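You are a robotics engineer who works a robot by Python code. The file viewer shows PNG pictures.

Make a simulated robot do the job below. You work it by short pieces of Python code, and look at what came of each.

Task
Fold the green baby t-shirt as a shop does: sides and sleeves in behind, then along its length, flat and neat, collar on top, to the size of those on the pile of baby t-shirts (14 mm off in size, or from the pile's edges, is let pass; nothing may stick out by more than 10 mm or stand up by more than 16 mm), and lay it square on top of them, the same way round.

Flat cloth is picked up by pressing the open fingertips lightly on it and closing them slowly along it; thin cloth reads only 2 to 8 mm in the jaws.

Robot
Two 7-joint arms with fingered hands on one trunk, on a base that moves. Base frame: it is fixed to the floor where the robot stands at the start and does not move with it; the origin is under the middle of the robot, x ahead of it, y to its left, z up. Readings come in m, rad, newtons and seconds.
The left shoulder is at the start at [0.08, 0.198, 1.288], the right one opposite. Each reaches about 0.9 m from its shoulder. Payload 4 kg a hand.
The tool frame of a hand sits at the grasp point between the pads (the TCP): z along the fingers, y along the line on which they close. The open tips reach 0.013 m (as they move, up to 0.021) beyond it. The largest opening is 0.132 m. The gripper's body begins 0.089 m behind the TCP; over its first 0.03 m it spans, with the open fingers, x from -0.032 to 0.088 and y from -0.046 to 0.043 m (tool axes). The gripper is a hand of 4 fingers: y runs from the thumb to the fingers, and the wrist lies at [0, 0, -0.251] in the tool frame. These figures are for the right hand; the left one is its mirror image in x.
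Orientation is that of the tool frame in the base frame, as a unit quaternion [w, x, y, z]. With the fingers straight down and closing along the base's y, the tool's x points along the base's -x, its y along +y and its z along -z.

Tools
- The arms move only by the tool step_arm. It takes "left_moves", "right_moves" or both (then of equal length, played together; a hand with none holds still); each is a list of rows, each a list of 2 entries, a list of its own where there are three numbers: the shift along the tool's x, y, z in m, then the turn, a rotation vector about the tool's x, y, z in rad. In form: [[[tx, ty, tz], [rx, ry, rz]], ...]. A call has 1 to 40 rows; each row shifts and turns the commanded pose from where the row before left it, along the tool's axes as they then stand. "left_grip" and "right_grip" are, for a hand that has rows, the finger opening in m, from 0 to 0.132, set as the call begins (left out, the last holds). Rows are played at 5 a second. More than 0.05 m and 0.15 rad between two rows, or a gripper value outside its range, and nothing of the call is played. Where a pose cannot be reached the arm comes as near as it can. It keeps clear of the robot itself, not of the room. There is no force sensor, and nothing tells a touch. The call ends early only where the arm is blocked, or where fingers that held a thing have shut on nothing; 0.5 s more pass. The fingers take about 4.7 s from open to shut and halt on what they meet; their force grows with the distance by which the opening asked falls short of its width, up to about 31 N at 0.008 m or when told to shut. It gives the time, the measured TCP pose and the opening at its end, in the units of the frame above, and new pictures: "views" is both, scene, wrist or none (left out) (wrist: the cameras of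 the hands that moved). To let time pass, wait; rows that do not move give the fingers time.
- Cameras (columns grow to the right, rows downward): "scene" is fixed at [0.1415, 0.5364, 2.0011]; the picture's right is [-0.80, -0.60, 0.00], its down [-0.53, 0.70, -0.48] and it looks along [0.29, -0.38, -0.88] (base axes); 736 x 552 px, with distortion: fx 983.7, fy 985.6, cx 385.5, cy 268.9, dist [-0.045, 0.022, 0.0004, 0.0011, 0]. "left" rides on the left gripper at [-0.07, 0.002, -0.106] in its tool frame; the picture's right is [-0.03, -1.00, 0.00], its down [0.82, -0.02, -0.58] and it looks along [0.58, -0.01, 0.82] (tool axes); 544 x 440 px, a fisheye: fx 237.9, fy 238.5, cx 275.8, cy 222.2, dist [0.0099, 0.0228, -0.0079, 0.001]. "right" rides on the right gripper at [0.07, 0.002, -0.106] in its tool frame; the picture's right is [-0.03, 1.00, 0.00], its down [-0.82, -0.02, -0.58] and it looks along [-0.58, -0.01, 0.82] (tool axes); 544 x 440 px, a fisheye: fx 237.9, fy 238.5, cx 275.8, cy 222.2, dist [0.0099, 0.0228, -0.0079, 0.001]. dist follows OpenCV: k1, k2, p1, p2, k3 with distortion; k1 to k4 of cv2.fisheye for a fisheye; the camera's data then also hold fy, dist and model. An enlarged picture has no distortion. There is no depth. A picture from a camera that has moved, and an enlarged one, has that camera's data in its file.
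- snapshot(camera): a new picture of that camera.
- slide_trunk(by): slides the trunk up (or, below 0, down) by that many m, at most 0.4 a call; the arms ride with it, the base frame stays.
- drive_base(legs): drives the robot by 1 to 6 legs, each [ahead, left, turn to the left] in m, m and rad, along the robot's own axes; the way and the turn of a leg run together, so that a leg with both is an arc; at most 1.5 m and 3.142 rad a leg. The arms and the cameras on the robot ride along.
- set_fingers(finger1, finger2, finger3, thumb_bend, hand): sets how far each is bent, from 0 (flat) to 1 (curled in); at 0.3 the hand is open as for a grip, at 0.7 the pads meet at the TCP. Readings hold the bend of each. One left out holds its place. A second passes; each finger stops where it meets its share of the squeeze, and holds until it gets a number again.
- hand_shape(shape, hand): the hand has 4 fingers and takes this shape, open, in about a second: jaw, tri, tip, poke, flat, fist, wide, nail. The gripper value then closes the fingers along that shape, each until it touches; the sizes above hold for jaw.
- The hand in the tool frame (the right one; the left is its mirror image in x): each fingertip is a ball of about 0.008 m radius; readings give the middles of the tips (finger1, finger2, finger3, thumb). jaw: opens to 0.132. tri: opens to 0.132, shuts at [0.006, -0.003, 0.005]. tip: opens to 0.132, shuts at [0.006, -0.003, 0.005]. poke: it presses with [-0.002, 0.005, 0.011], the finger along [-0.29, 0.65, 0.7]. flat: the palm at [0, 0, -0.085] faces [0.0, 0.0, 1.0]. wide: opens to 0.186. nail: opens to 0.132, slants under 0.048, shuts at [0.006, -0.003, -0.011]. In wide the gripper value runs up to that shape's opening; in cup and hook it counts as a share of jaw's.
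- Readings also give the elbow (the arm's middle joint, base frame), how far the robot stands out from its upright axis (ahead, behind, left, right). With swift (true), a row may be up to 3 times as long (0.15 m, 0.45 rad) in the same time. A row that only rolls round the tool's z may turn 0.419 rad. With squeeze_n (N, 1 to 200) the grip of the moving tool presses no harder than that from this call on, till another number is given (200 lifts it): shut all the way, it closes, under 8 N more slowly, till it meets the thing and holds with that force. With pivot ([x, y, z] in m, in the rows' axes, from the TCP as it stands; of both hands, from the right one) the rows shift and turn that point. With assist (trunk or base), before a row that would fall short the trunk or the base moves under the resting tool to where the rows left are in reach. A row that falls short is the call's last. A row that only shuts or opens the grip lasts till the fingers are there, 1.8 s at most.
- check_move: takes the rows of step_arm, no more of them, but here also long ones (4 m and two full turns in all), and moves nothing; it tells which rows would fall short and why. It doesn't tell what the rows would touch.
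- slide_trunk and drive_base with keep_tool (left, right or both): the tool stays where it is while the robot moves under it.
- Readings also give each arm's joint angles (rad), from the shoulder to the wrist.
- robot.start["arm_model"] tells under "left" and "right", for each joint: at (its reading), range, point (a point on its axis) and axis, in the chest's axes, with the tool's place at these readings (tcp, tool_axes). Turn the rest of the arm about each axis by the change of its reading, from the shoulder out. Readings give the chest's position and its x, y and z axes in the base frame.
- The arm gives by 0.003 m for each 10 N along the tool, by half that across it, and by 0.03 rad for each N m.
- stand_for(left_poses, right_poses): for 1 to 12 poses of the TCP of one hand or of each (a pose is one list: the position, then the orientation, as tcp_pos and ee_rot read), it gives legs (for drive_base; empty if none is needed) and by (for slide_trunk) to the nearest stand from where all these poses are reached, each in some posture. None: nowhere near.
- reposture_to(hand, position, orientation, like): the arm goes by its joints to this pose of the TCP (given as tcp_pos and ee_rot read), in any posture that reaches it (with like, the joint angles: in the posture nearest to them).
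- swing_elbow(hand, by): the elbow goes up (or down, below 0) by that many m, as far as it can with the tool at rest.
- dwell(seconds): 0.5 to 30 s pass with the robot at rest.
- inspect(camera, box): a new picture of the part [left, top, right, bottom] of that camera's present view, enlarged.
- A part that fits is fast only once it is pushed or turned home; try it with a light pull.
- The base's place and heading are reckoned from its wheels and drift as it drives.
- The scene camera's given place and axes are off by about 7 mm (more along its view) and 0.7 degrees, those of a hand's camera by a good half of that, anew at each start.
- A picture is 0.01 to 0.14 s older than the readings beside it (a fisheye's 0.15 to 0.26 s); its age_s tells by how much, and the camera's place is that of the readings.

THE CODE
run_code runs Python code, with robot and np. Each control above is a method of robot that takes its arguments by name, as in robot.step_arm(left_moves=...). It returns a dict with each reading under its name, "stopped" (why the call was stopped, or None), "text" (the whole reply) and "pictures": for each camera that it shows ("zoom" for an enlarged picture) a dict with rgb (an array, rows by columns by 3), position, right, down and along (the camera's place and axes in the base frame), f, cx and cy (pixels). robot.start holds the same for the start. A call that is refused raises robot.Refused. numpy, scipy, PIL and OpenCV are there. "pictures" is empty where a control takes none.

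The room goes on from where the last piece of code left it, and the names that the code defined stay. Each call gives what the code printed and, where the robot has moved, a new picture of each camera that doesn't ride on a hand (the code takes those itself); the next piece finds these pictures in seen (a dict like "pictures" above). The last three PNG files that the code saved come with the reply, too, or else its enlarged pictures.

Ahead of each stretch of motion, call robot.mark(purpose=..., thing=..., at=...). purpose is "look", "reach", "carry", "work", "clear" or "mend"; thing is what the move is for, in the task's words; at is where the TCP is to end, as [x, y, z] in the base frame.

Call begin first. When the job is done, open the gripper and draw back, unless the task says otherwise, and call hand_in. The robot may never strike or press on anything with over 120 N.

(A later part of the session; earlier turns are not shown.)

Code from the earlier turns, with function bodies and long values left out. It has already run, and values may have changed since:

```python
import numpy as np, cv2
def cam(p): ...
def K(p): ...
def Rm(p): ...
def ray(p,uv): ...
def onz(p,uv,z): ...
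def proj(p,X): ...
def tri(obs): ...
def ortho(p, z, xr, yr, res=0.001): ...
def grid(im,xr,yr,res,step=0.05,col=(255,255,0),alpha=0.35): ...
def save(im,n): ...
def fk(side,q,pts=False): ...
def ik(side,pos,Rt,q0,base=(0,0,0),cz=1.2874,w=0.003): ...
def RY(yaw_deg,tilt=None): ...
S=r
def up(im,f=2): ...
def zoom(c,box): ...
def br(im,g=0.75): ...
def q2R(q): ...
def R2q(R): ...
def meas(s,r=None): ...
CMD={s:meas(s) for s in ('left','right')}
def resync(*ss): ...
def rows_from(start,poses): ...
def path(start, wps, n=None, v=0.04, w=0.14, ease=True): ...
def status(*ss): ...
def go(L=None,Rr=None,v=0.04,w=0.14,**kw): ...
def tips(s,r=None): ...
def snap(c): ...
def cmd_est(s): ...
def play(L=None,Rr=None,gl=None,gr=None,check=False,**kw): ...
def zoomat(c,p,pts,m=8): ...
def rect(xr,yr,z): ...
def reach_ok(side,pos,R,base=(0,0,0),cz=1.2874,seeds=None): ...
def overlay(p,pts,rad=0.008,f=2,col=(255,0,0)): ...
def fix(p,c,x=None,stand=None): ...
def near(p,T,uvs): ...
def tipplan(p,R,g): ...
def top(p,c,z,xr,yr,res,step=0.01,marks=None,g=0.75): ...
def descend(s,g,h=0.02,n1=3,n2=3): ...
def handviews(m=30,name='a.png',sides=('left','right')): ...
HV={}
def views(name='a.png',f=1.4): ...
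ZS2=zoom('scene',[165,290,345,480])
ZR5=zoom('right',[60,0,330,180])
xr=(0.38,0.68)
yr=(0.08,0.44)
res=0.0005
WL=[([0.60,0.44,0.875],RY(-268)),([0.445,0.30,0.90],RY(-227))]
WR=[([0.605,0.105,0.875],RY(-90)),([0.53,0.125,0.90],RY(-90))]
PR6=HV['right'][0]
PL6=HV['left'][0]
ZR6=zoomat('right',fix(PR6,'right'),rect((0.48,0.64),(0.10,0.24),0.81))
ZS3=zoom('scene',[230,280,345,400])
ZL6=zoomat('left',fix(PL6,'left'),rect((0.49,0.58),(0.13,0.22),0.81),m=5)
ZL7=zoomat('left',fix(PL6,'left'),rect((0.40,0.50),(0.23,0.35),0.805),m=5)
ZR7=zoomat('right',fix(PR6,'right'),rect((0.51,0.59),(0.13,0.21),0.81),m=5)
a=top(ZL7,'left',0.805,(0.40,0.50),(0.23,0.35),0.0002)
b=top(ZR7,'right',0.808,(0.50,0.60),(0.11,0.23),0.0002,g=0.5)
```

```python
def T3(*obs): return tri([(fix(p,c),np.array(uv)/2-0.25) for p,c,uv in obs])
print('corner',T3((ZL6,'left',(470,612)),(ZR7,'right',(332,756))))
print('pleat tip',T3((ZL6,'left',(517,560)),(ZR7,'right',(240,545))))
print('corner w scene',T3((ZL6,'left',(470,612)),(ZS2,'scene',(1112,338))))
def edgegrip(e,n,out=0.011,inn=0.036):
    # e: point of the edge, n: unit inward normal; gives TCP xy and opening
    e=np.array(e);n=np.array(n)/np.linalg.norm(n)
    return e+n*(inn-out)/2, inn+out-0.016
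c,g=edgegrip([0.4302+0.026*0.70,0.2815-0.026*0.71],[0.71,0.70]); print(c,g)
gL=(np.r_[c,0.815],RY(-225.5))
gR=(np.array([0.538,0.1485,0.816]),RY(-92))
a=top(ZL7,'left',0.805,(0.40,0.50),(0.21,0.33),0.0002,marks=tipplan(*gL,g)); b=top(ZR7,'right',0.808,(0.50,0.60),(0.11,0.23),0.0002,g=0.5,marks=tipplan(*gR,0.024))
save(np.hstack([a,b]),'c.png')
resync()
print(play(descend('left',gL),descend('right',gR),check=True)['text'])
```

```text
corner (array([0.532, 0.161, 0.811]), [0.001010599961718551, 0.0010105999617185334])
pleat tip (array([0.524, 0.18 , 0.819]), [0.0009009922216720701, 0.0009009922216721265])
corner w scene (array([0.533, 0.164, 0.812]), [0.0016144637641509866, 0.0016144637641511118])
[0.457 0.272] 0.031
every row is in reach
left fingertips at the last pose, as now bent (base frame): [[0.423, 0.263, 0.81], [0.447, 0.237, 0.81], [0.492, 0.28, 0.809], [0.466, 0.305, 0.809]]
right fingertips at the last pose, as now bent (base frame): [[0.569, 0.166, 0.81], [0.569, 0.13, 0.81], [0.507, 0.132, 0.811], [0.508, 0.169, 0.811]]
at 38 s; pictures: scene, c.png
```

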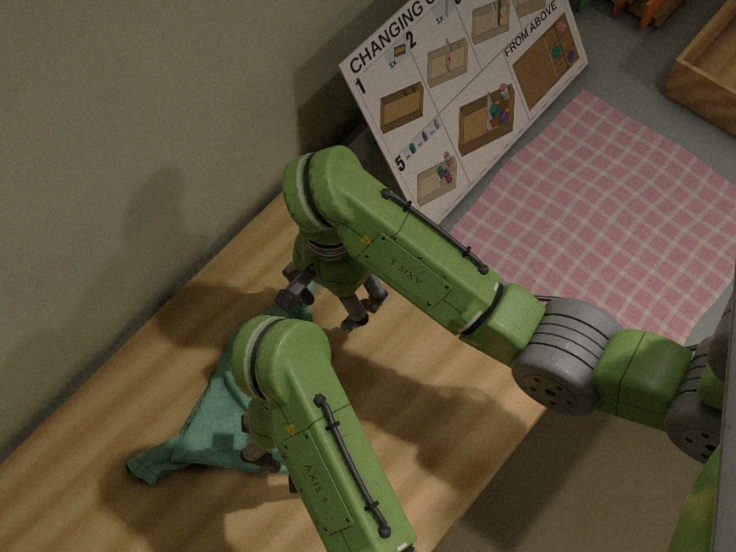

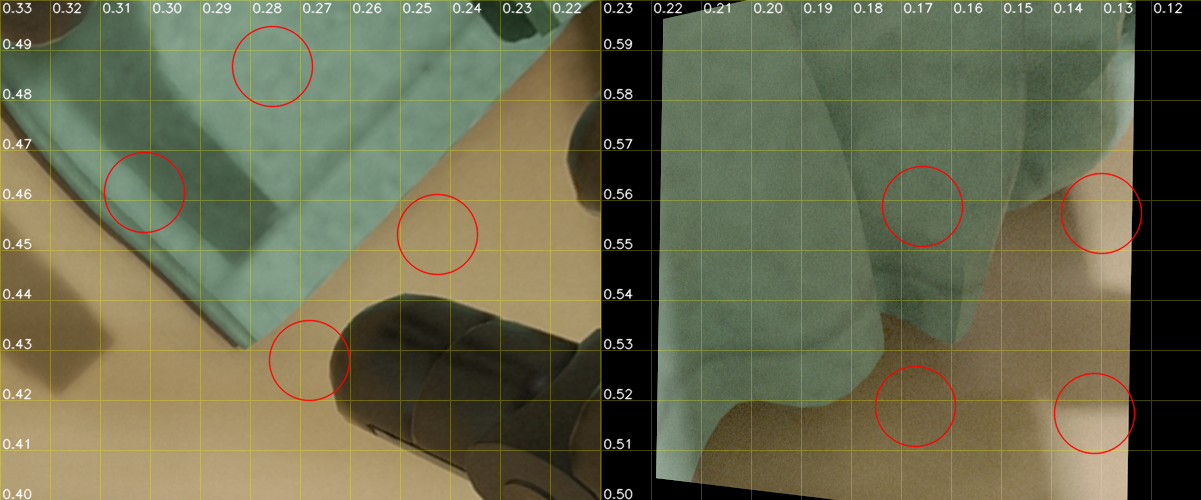

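```python
gR=(np.array([0.535,0.147,0.816]),RY(-92)); gL=(np.r_[c+np.array([0.70,-0.71])*0.001,0.8148],RY(-225.5))
robot.mark(purpose='reach',thing='green baby t-shirt (hem corners)',at=gL[0].tolist())
play(descend('left',gL),descend('right',gR),gl=0.032,gr=0.023)
handviews(m=45,name='a.png')
n=np.array([0.71,0.70,0]); 
pl=[(gL[0]+n*0.015*k,gL[1]) for k in (0.2,0.4,0.6,0.8,1,1,1)]
pr=[(gR[0]+np.array([0.006,0,0])*k,gR[1]) for k in (0.25,0.5,0.75,1,1,1,1)]
play(pl,pr,gl=0,gr=0)
for s in ('left','right'): print(S[s+'_fingertips'])
handviews(m=55,name='b.png')
```

```text
t=39.8 left: p=[0.4581, 0.2706, 0.8159] err_mm=[0.1, -0.5, 1.1] rot_err=[-0.002, 0.001, 0.002] gap=0.0315 bend=[0.61, 0.61, 0.61, 0.6]
t=39.8 right: p=[0.5342, 0.1471, 0.8161] err_mm=[-0.8, 0.1, 0.1] rot_err=[0.0, 0.003, -0.005] gap=0.0231 bend=[0.64, 0.64, 0.64, 0.63]
STOPPED stopped in row 7 (right hand): the arm was blocked; the commanded pose is now the measured one
time: 42.0
left_tcp_pos: [0.4695, 0.2804, 0.8174]
left_ee_rot: [0.002, 0.923, -0.386, -0.001]
left_finger_gap: 0.0
left_shape: jaw
left_bend: [0.69, 0.72, 0.72, 0.7]
left_fingertips: [[-0.0179, 0.0089, 0.0059], [0.018, 0.0037, 0.0057], [0.0176, -0.004, 0.0051], [-0.0187, -0.0059, 0.0064]]
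left_joint angles: [-0.442, -0.192, 1.133, 0.789, 0.745, -2.143, -1.183]
left_elbow: [0.189, 0.411, 1.057]
right_tcp_pos: [0.5433, 0.1458, 0.8181]
right_ee_rot: [0.006, 0.722, 0.692, -0.001]
right_finger_gap: 0.0
right_shape: jaw
right_bend: [0.7, 0.71, 0.71, 0.7]
right_fingertips: [[0.0182, 0.009, 0.0058], [-0.018, 0.005, 0.0045], [-0.0178, -0.0041, 0.0054], [0.0177, 0.0006, 0.0037]]
right_joint angles: [-0.166, 0.161, 0.555, 1.129, 2.274, 2.323, 2.498]
right_elbow: [0.24, 0.097, 1.023]
left joints allow a turn about the tool's z of: [1.92, -4.363]
right joints allow a turn about the tool's z of: [0.524, -5.76]
trunk travel left (down, up): [-0.702, 0.138]
robot x, y, heading: [-0.002, 0.2606, 0.009]
stands out: [0.6, 0.28, 0.29, 0.28]
chest position: [0.0002, 0.2654, 1.2921]
chest axes: [[1.0, 0.005, -0.0022], [-0.0049, 1.0, 0.0004], [0.0022, -0.0004, 1.0]]
stopped in row 7 (right hand): the arm was blocked; the commanded pose is now the measured one
t=42.0 left: p=[0.4695, 0.2804, 0.8174] err_mm=[0.8, -1.2, 2.6] rot_err=[-0.003, 0.003, 0.002] gap=0.0 bend=[0.69, 0.72, 0.72, 0.7]
t=42.0 right: p=[0.5433, 0.1458, 0.8181] err_mm=[2.3, -1.2, 2.1] rot_err=[-0.01, -0.007, -0.008] gap=0.0 bend=[0.7, 0.71, 0.71, 0.7]
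[[-0.0179, 0.0089, 0.0059], [0.018, 0.0037, 0.0057], [0.0176, -0.004, 0.0051], [-0.0187, -0.0059, 0.0064]]
[[0.0182, 0.009, 0.0058], [-0.018, 0.005, 0.0045], [-0.0178, -0.0041, 0.0054], [0.0177, 0.0006, 0.0037]]
at 42 s; pictures: scene, a.png, b.png
```

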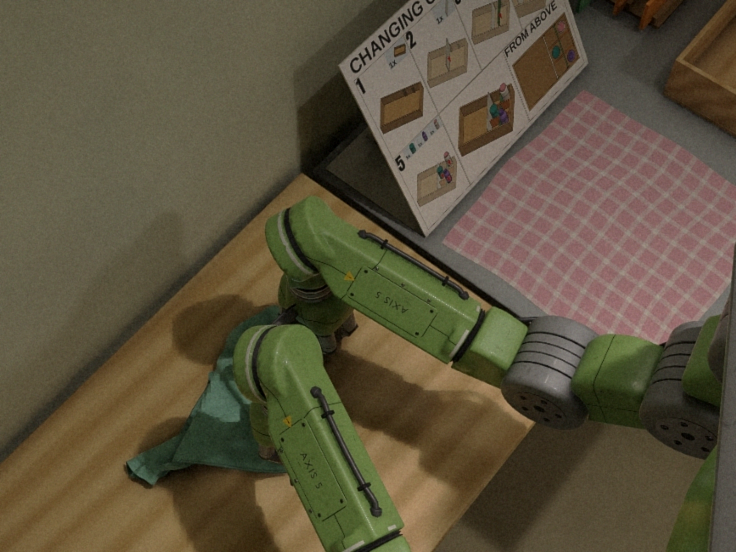

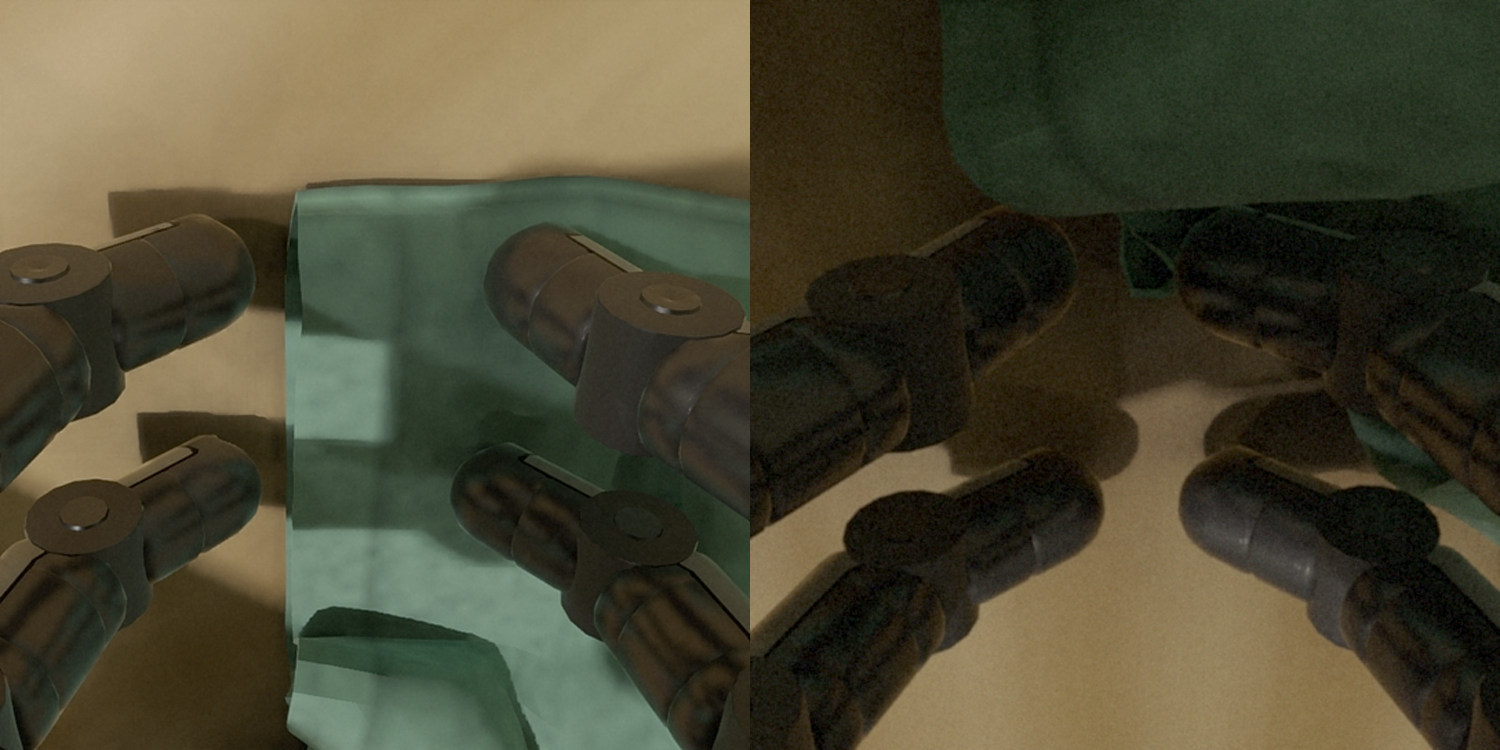

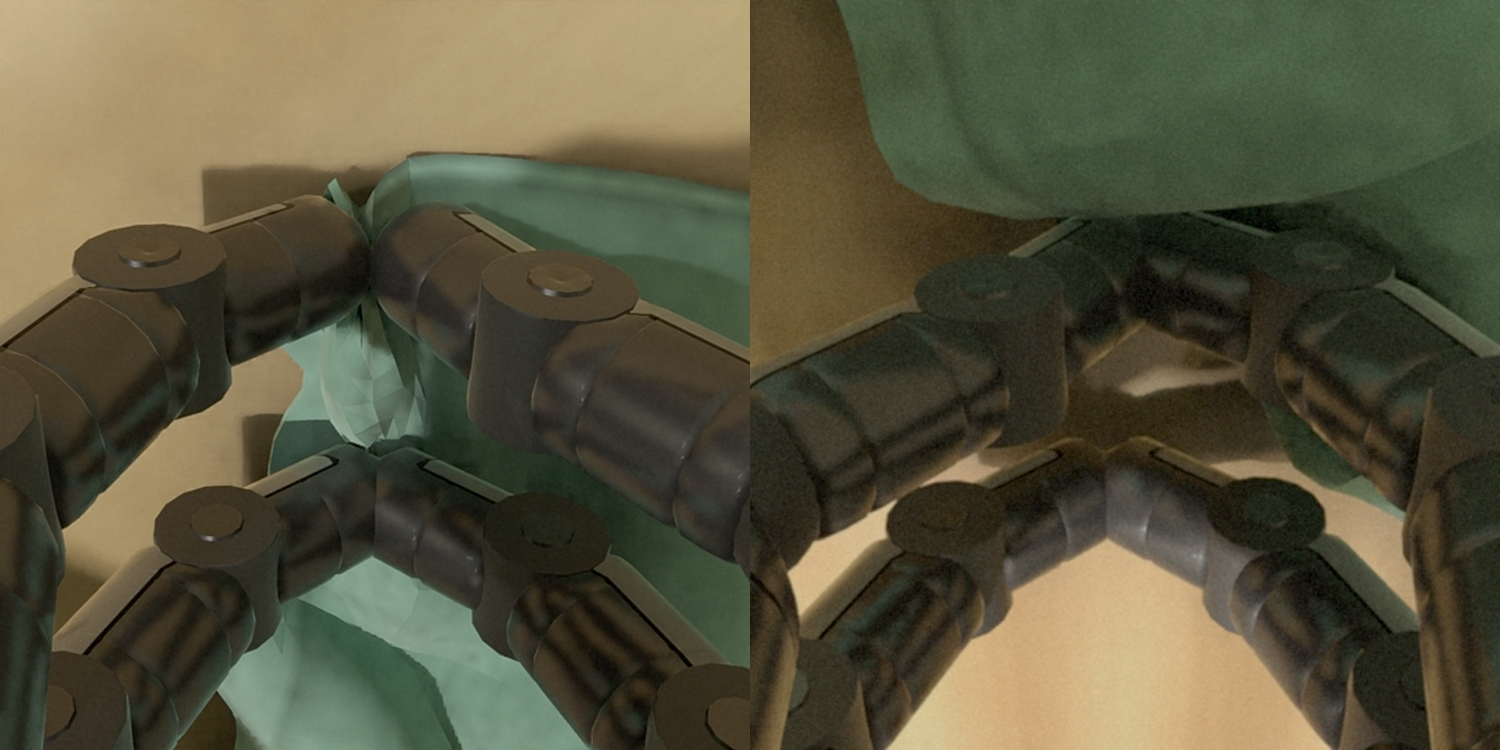

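```python
resync()
z=zoom('scene',[220,270,370,420]); save(up(br(z['rgb'],0.6)),'a.png')
views('b.png')
for s,q in (('left',S['left_joint angles']),('right',S['right_joint angles'])):
    T,A,P=fk(s,q,True); print(s,np.round(P+np.array(S['chest position']),3).tolist())
print(HV['right'][0]['position'],HV['left'][0]['position'])
print(cmd_est('left')-meas('left')[0],cmd_est('right')-meas('right')[0])
```

```text
left [[0.077, 0.461, 1.393], [0.077, 0.461, 1.293], [0.048, 0.475, 1.128], [0.19, 0.408, 1.058], [0.283, 0.364, 1.038], [0.468, 0.277, 1.071], [0.468, 0.277, 1.001]]
right [[0.077, 0.066, 1.392], [0.077, 0.066, 1.292], [0.104, 0.071, 1.127], [0.24, 0.094, 1.024], [0.342, 0.111, 1.016], [0.539, 0.144, 1.073], [0.54, 0.143, 1.003]]
[0.548 0.216 0.924] [0.42  0.329 0.923]
[-0.  0. -0.] [-0.     0.001 -0.   ]
at 42 s; pictures: scene, a.png, b.png
```

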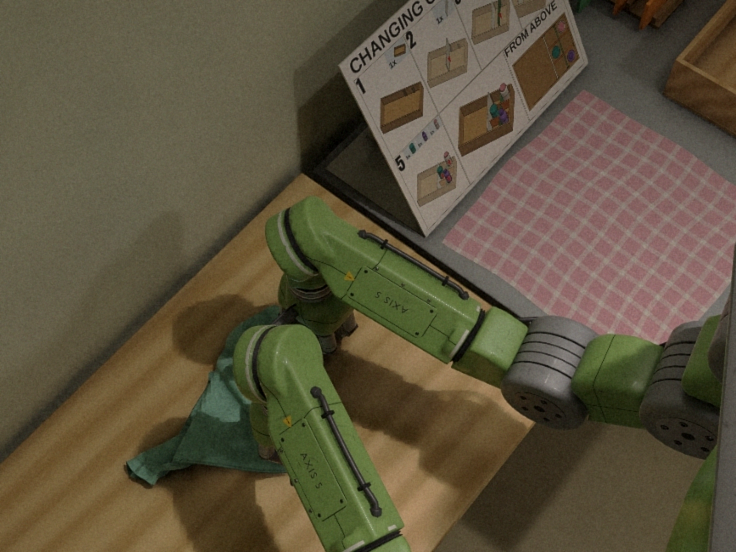

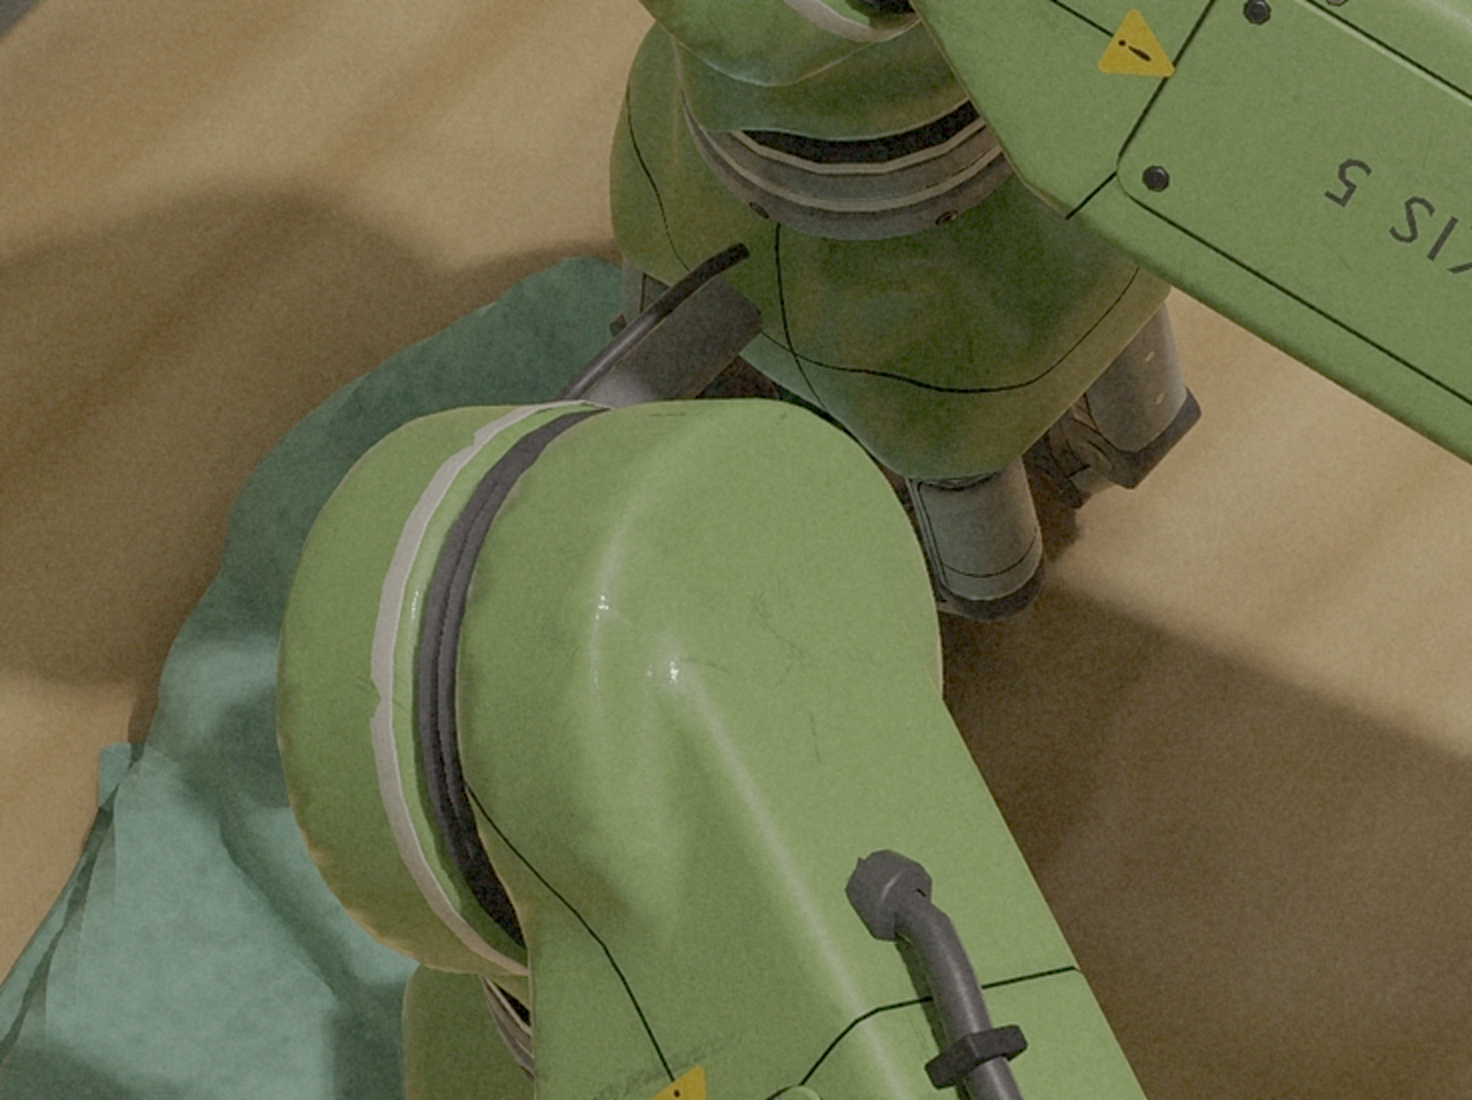

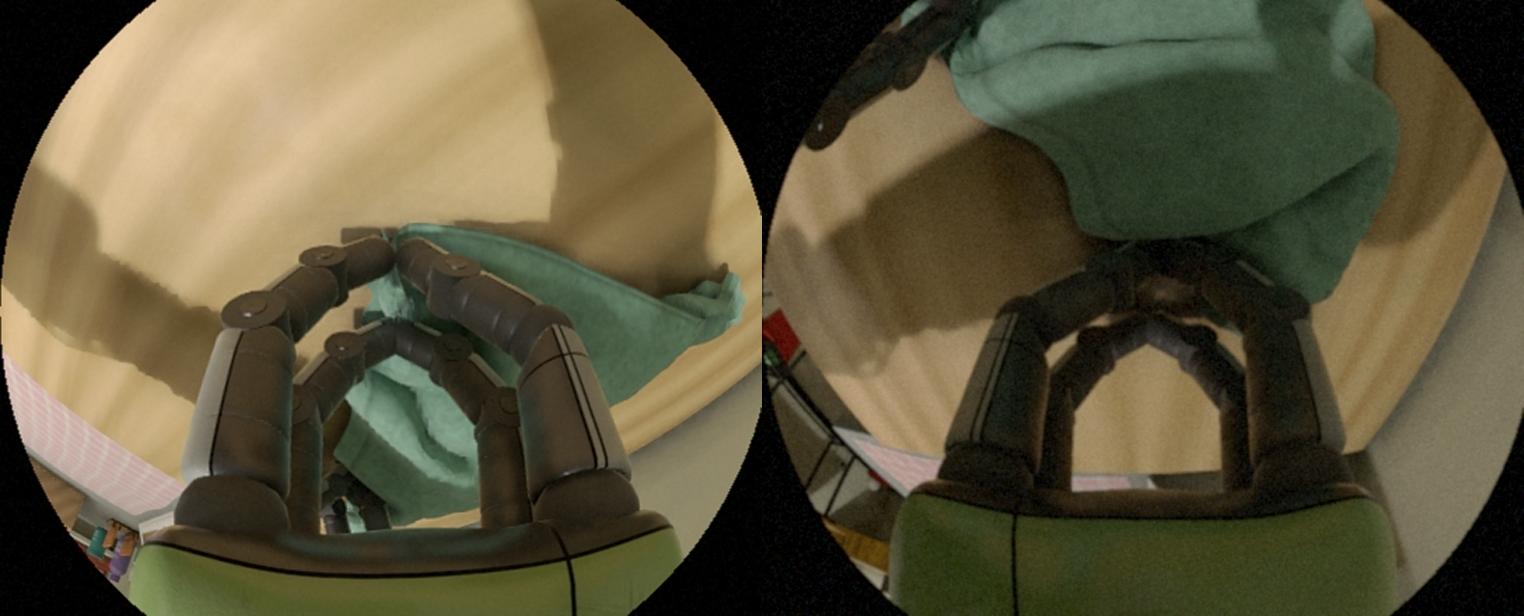

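```python
WL=[([0.462,0.29,0.84],RY(-227)),([0.395,0.375,0.845],RY(-240))]
WR=[([0.54,0.144,0.85],RY(-92)),([0.515,0.125,0.89],RY(-85))]
robot.mark(purpose='mend',thing='green baby t-shirt (right hem corner missed)',at=WR[-1][0])
go(L=WL,Rr=WR,v=0.02,gr=0.04)
print(S['left_fingertips'])
views()
PR8=HV['right'][0]; PL8=HV['left'][0]
ZR8=zoomat('right',fix(PR8,'right'),rect((0.47,0.61),(0.12,0.24),0.81)); save(up(br(ZR8['rgb'],0.55)),'b.png')
ZS4=zoom('scene',[220,280,370,450]); save(up(br(ZS4['rgb'],0.6)),'c.png')
```

```text
t=44.3 left: p=[0.3942, 0.3758, 0.8452] err_mm=[-0.8, 0.8, 0.2] rot_err=[-0.0, -0.004, 0.002] gap=0.0 bend=[0.69, 0.71, 0.72, 0.7]
t=44.3 right: p=[0.5152, 0.1252, 0.8907] err_mm=[0.2, 0.2, 0.7] rot_err=[0.007, -0.001, -0.001] gap=0.0389 bend=[0.58, 0.58, 0.58, 0.58]
[[-0.0179, 0.0089, 0.0059], [0.018, 0.0037, 0.0057], [0.0176, -0.004, 0.0051], [-0.019, -0.0057, 0.006]]
at 44 s; pictures: scene, a.png, b.png, c.png
```

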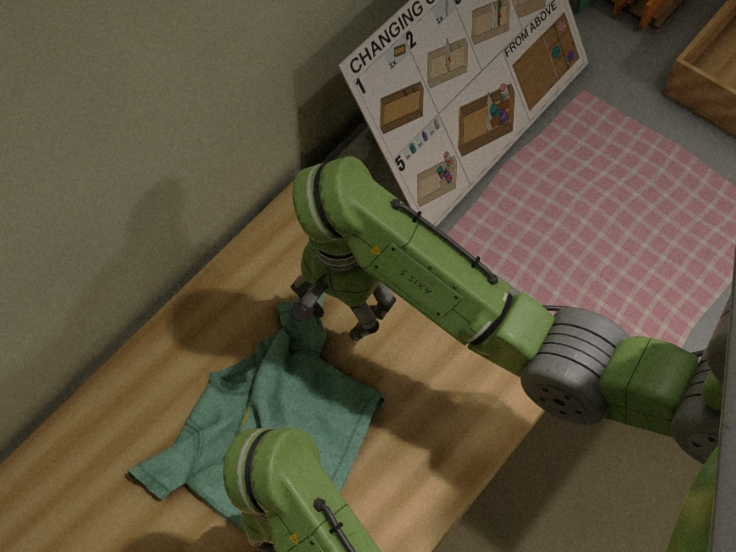

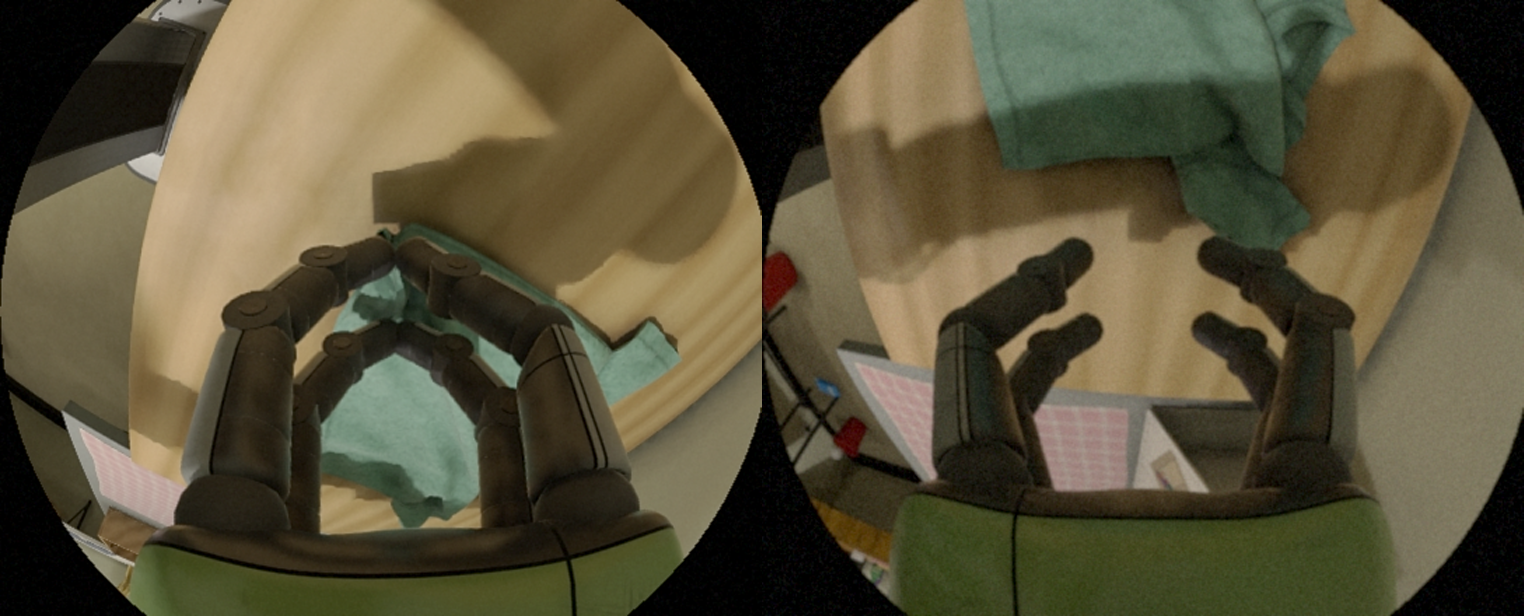

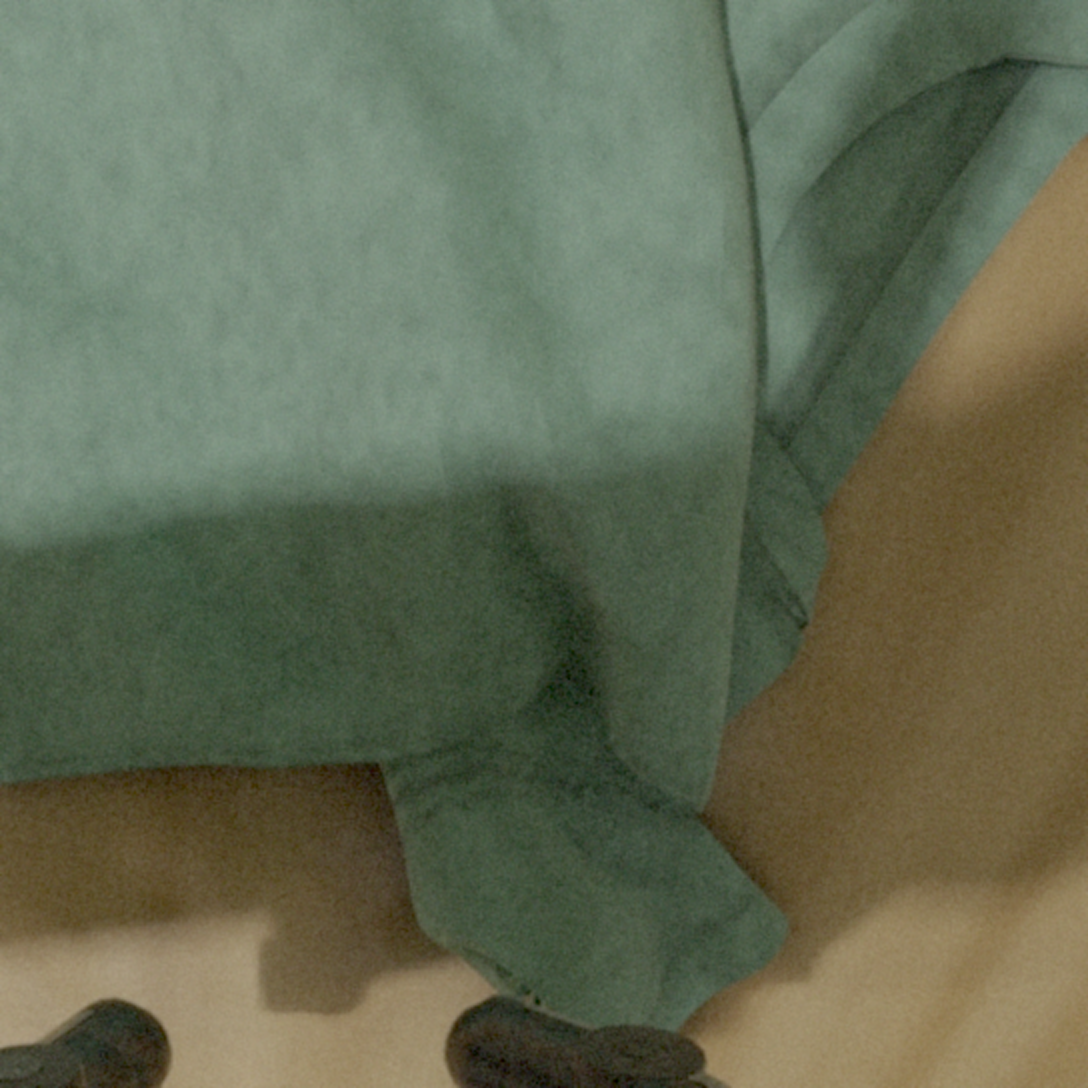

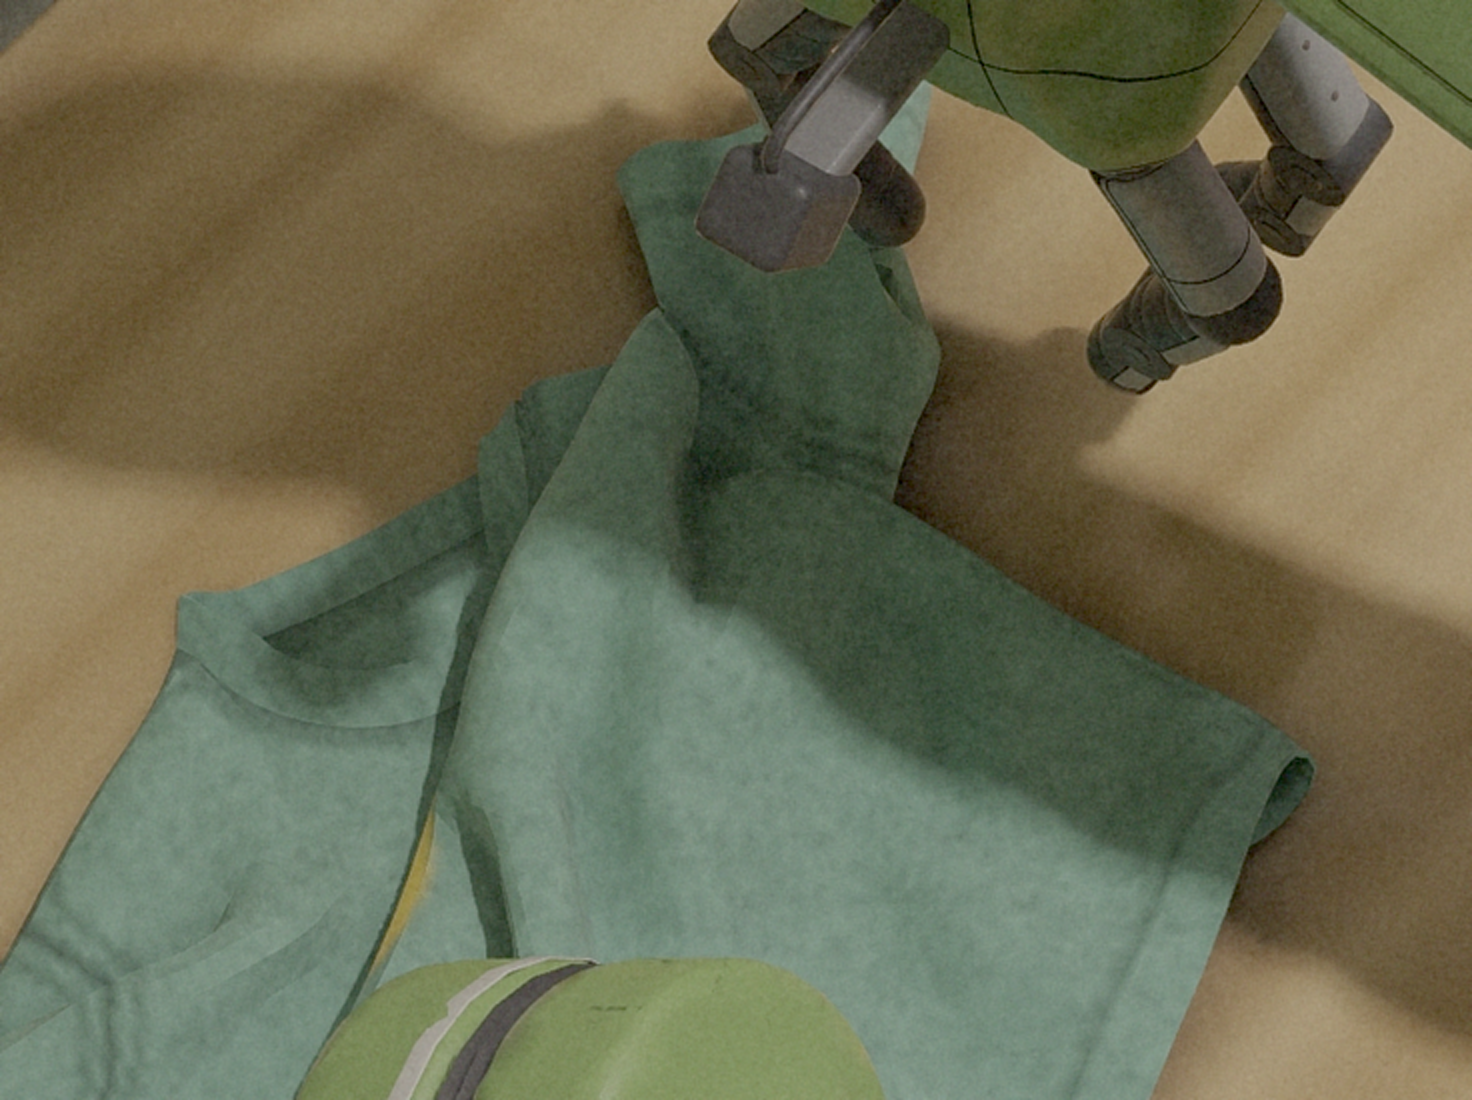

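```python
ZS5=zoom('scene',[110,280,400,552])
xr=(0.33,0.70);yr=(0.05,0.53);res=0.0004
save(top(ZS5,'scene',0.805,xr,yr,res,0.02),'a.png')
# does check_move see the arms meeting?
print(go(L=[([0.50,0.18,0.89],RY(-240))],check=True)['text'])
print(go(L=[([0.40,0.18,0.86],RY(-240))],check=True)['text'])
print(go(L=[([0.40,0.22,0.86],RY(-240))],check=True)['text'])
```

```text
left hand would fall short: row 5, 6 (row 5: the arm would meet the other arm; short by 0.016 m and 0.0 rad; no clear posture reaches the last pose from here; it does with the base -0.071 m ahead and -0.071 to the left; it does with the tool turned by [-0.07, -0.244, 0.0] rad about the base axes; with assist the robot looks for a place from which the rows are in reach)
left fingertips at the last pose, as now bent (base frame): [[0.482, 0.192, 0.884], [0.505, 0.163, 0.885], [0.512, 0.167, 0.885], [0.495, 0.2, 0.884]]
left hand would fall short: row 6 (row 6: the arm would meet the other arm; short by 0.012 m and 0.0 rad; the last pose is in reach with the trunk moved by -0.05 m; with assist the robot looks for a place from which the rows are in reach)
left fingertips at the last pose, as now bent (base frame): [[0.383, 0.192, 0.853], [0.405, 0.163, 0.854], [0.412, 0.167, 0.854], [0.395, 0.2, 0.853]]
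every row is in reach
left fingertips at the last pose, as now bent (base frame): [[0.383, 0.232, 0.853], [0.405, 0.203, 0.854], [0.412, 0.207, 0.854], [0.395, 0.24, 0.853]]
at 44 s; pictures: scene, a.png
```

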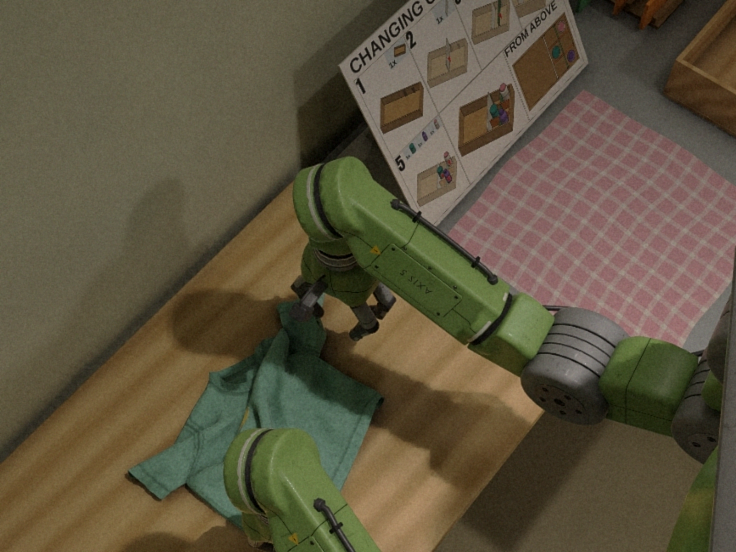

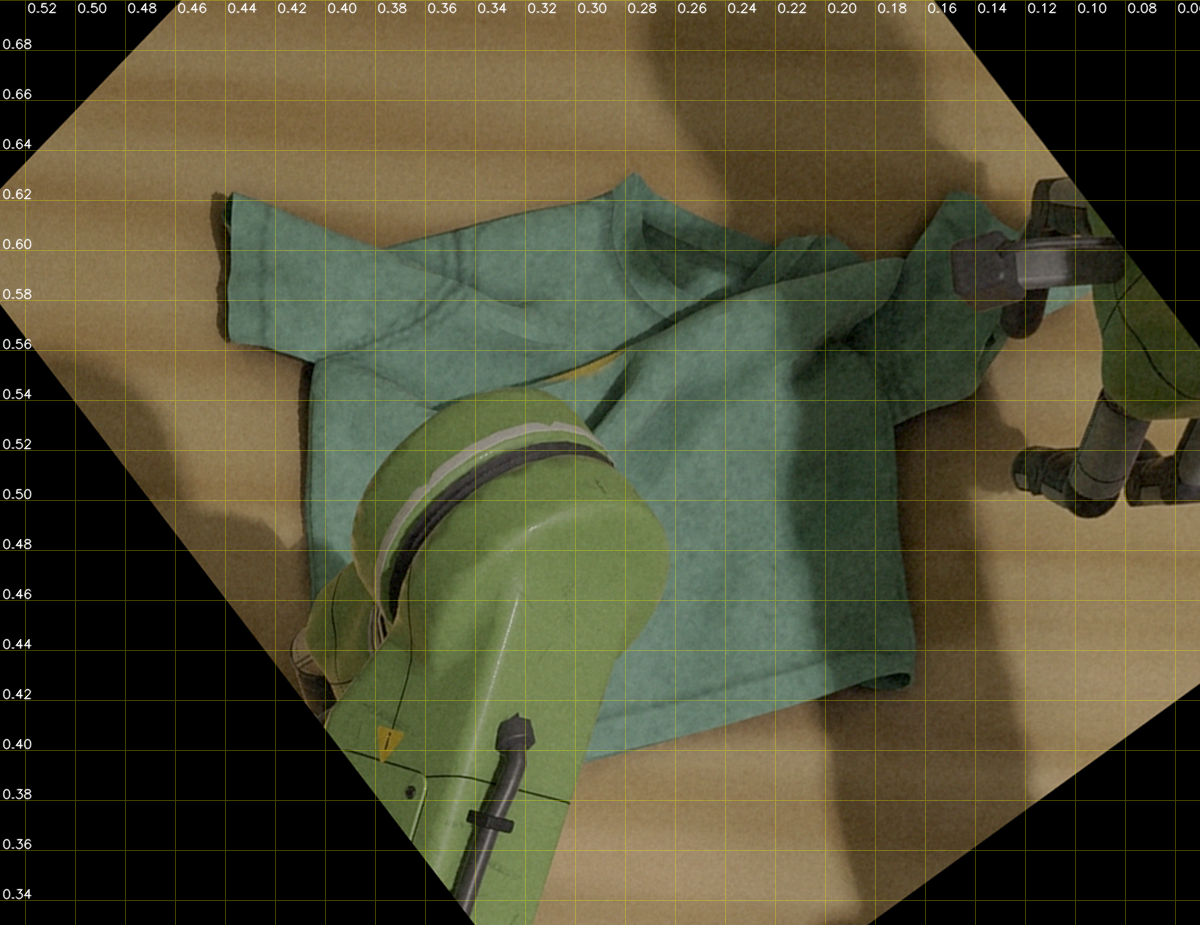

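```python
z=zoomat('right',fix(PR8,'right'),rect((0.53,0.64),(0.07,0.19),0.81),m=4); save(up(br(z['rgb'],0.5)),'a.png'); ZR9=z
z=zoomat('left',fix(PL8,'left'),rect((0.53,0.64),(0.07,0.19),0.81),m=4); save(up(br(z['rgb'],0.6)),'b.png')
z=zoomat('left',fix(PL8,'left'),rect((0.54,0.64),(0.34,0.46),0.81),m=4); save(up(br(z['rgb'],0.6)),'c.png')
```

```text
at 44 s; pictures: a.png, b.png, c.png
```

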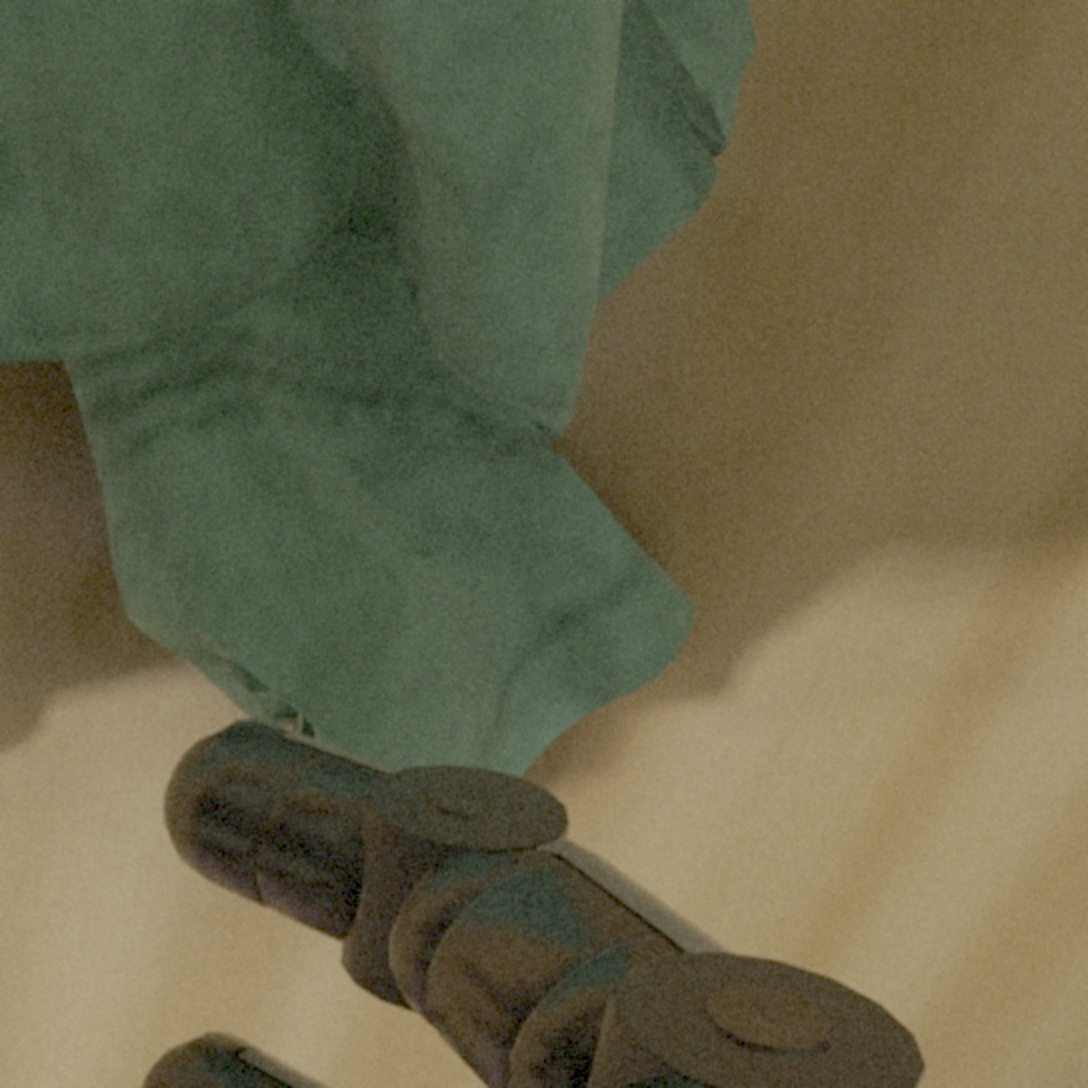

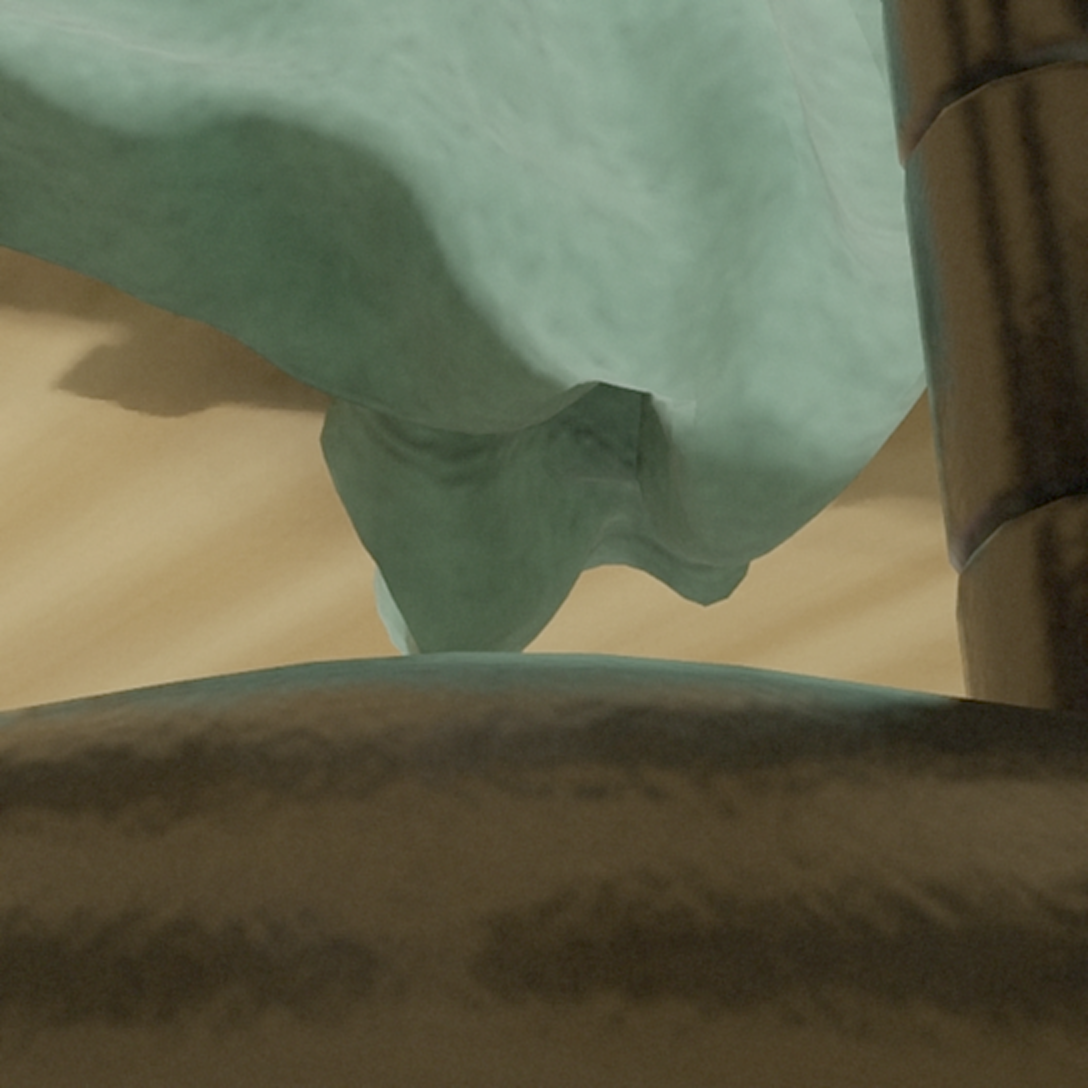

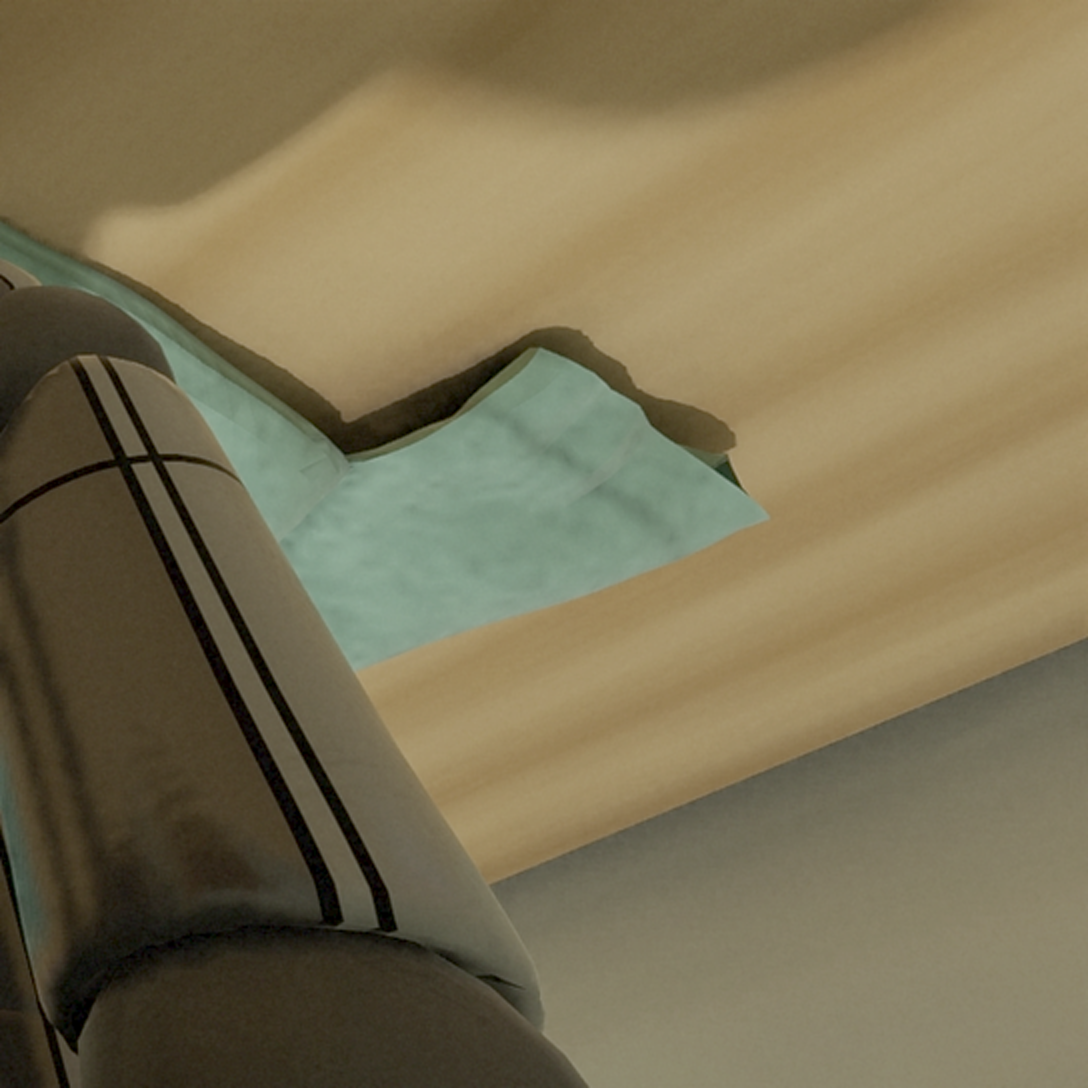

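```python
resync('right')
WR=[([0.44,0.185,0.865],RY(-76))]
robot.mark(purpose='reach',thing='green baby t-shirt (right hem corner)',at=[0.44,0.185,0.815])
go(Rr=WR,v=0.03,gr=0.036)
p=snap('right'); z=zoomat('right',fix(p,'right'),rect((0.39,0.49),(0.14,0.24),0.805),m=4); ZR10=z
save(up(br(z['rgb'],0.6)),'a.png')
save(top(z,'right',0.805,(0.39,0.49),(0.13,0.25),0.0002,g=0.6),'b.png')
```

```text
t=45.6 right: p=[0.439, 0.1849, 0.8646] err_mm=[-1.0, -0.1, -0.4] rot_err=[-0.008, -0.001, -0.001] gap=0.0347 bend=[0.59, 0.59, 0.59, 0.6]
at 46 s; pictures: scene, a.png, b.png
```

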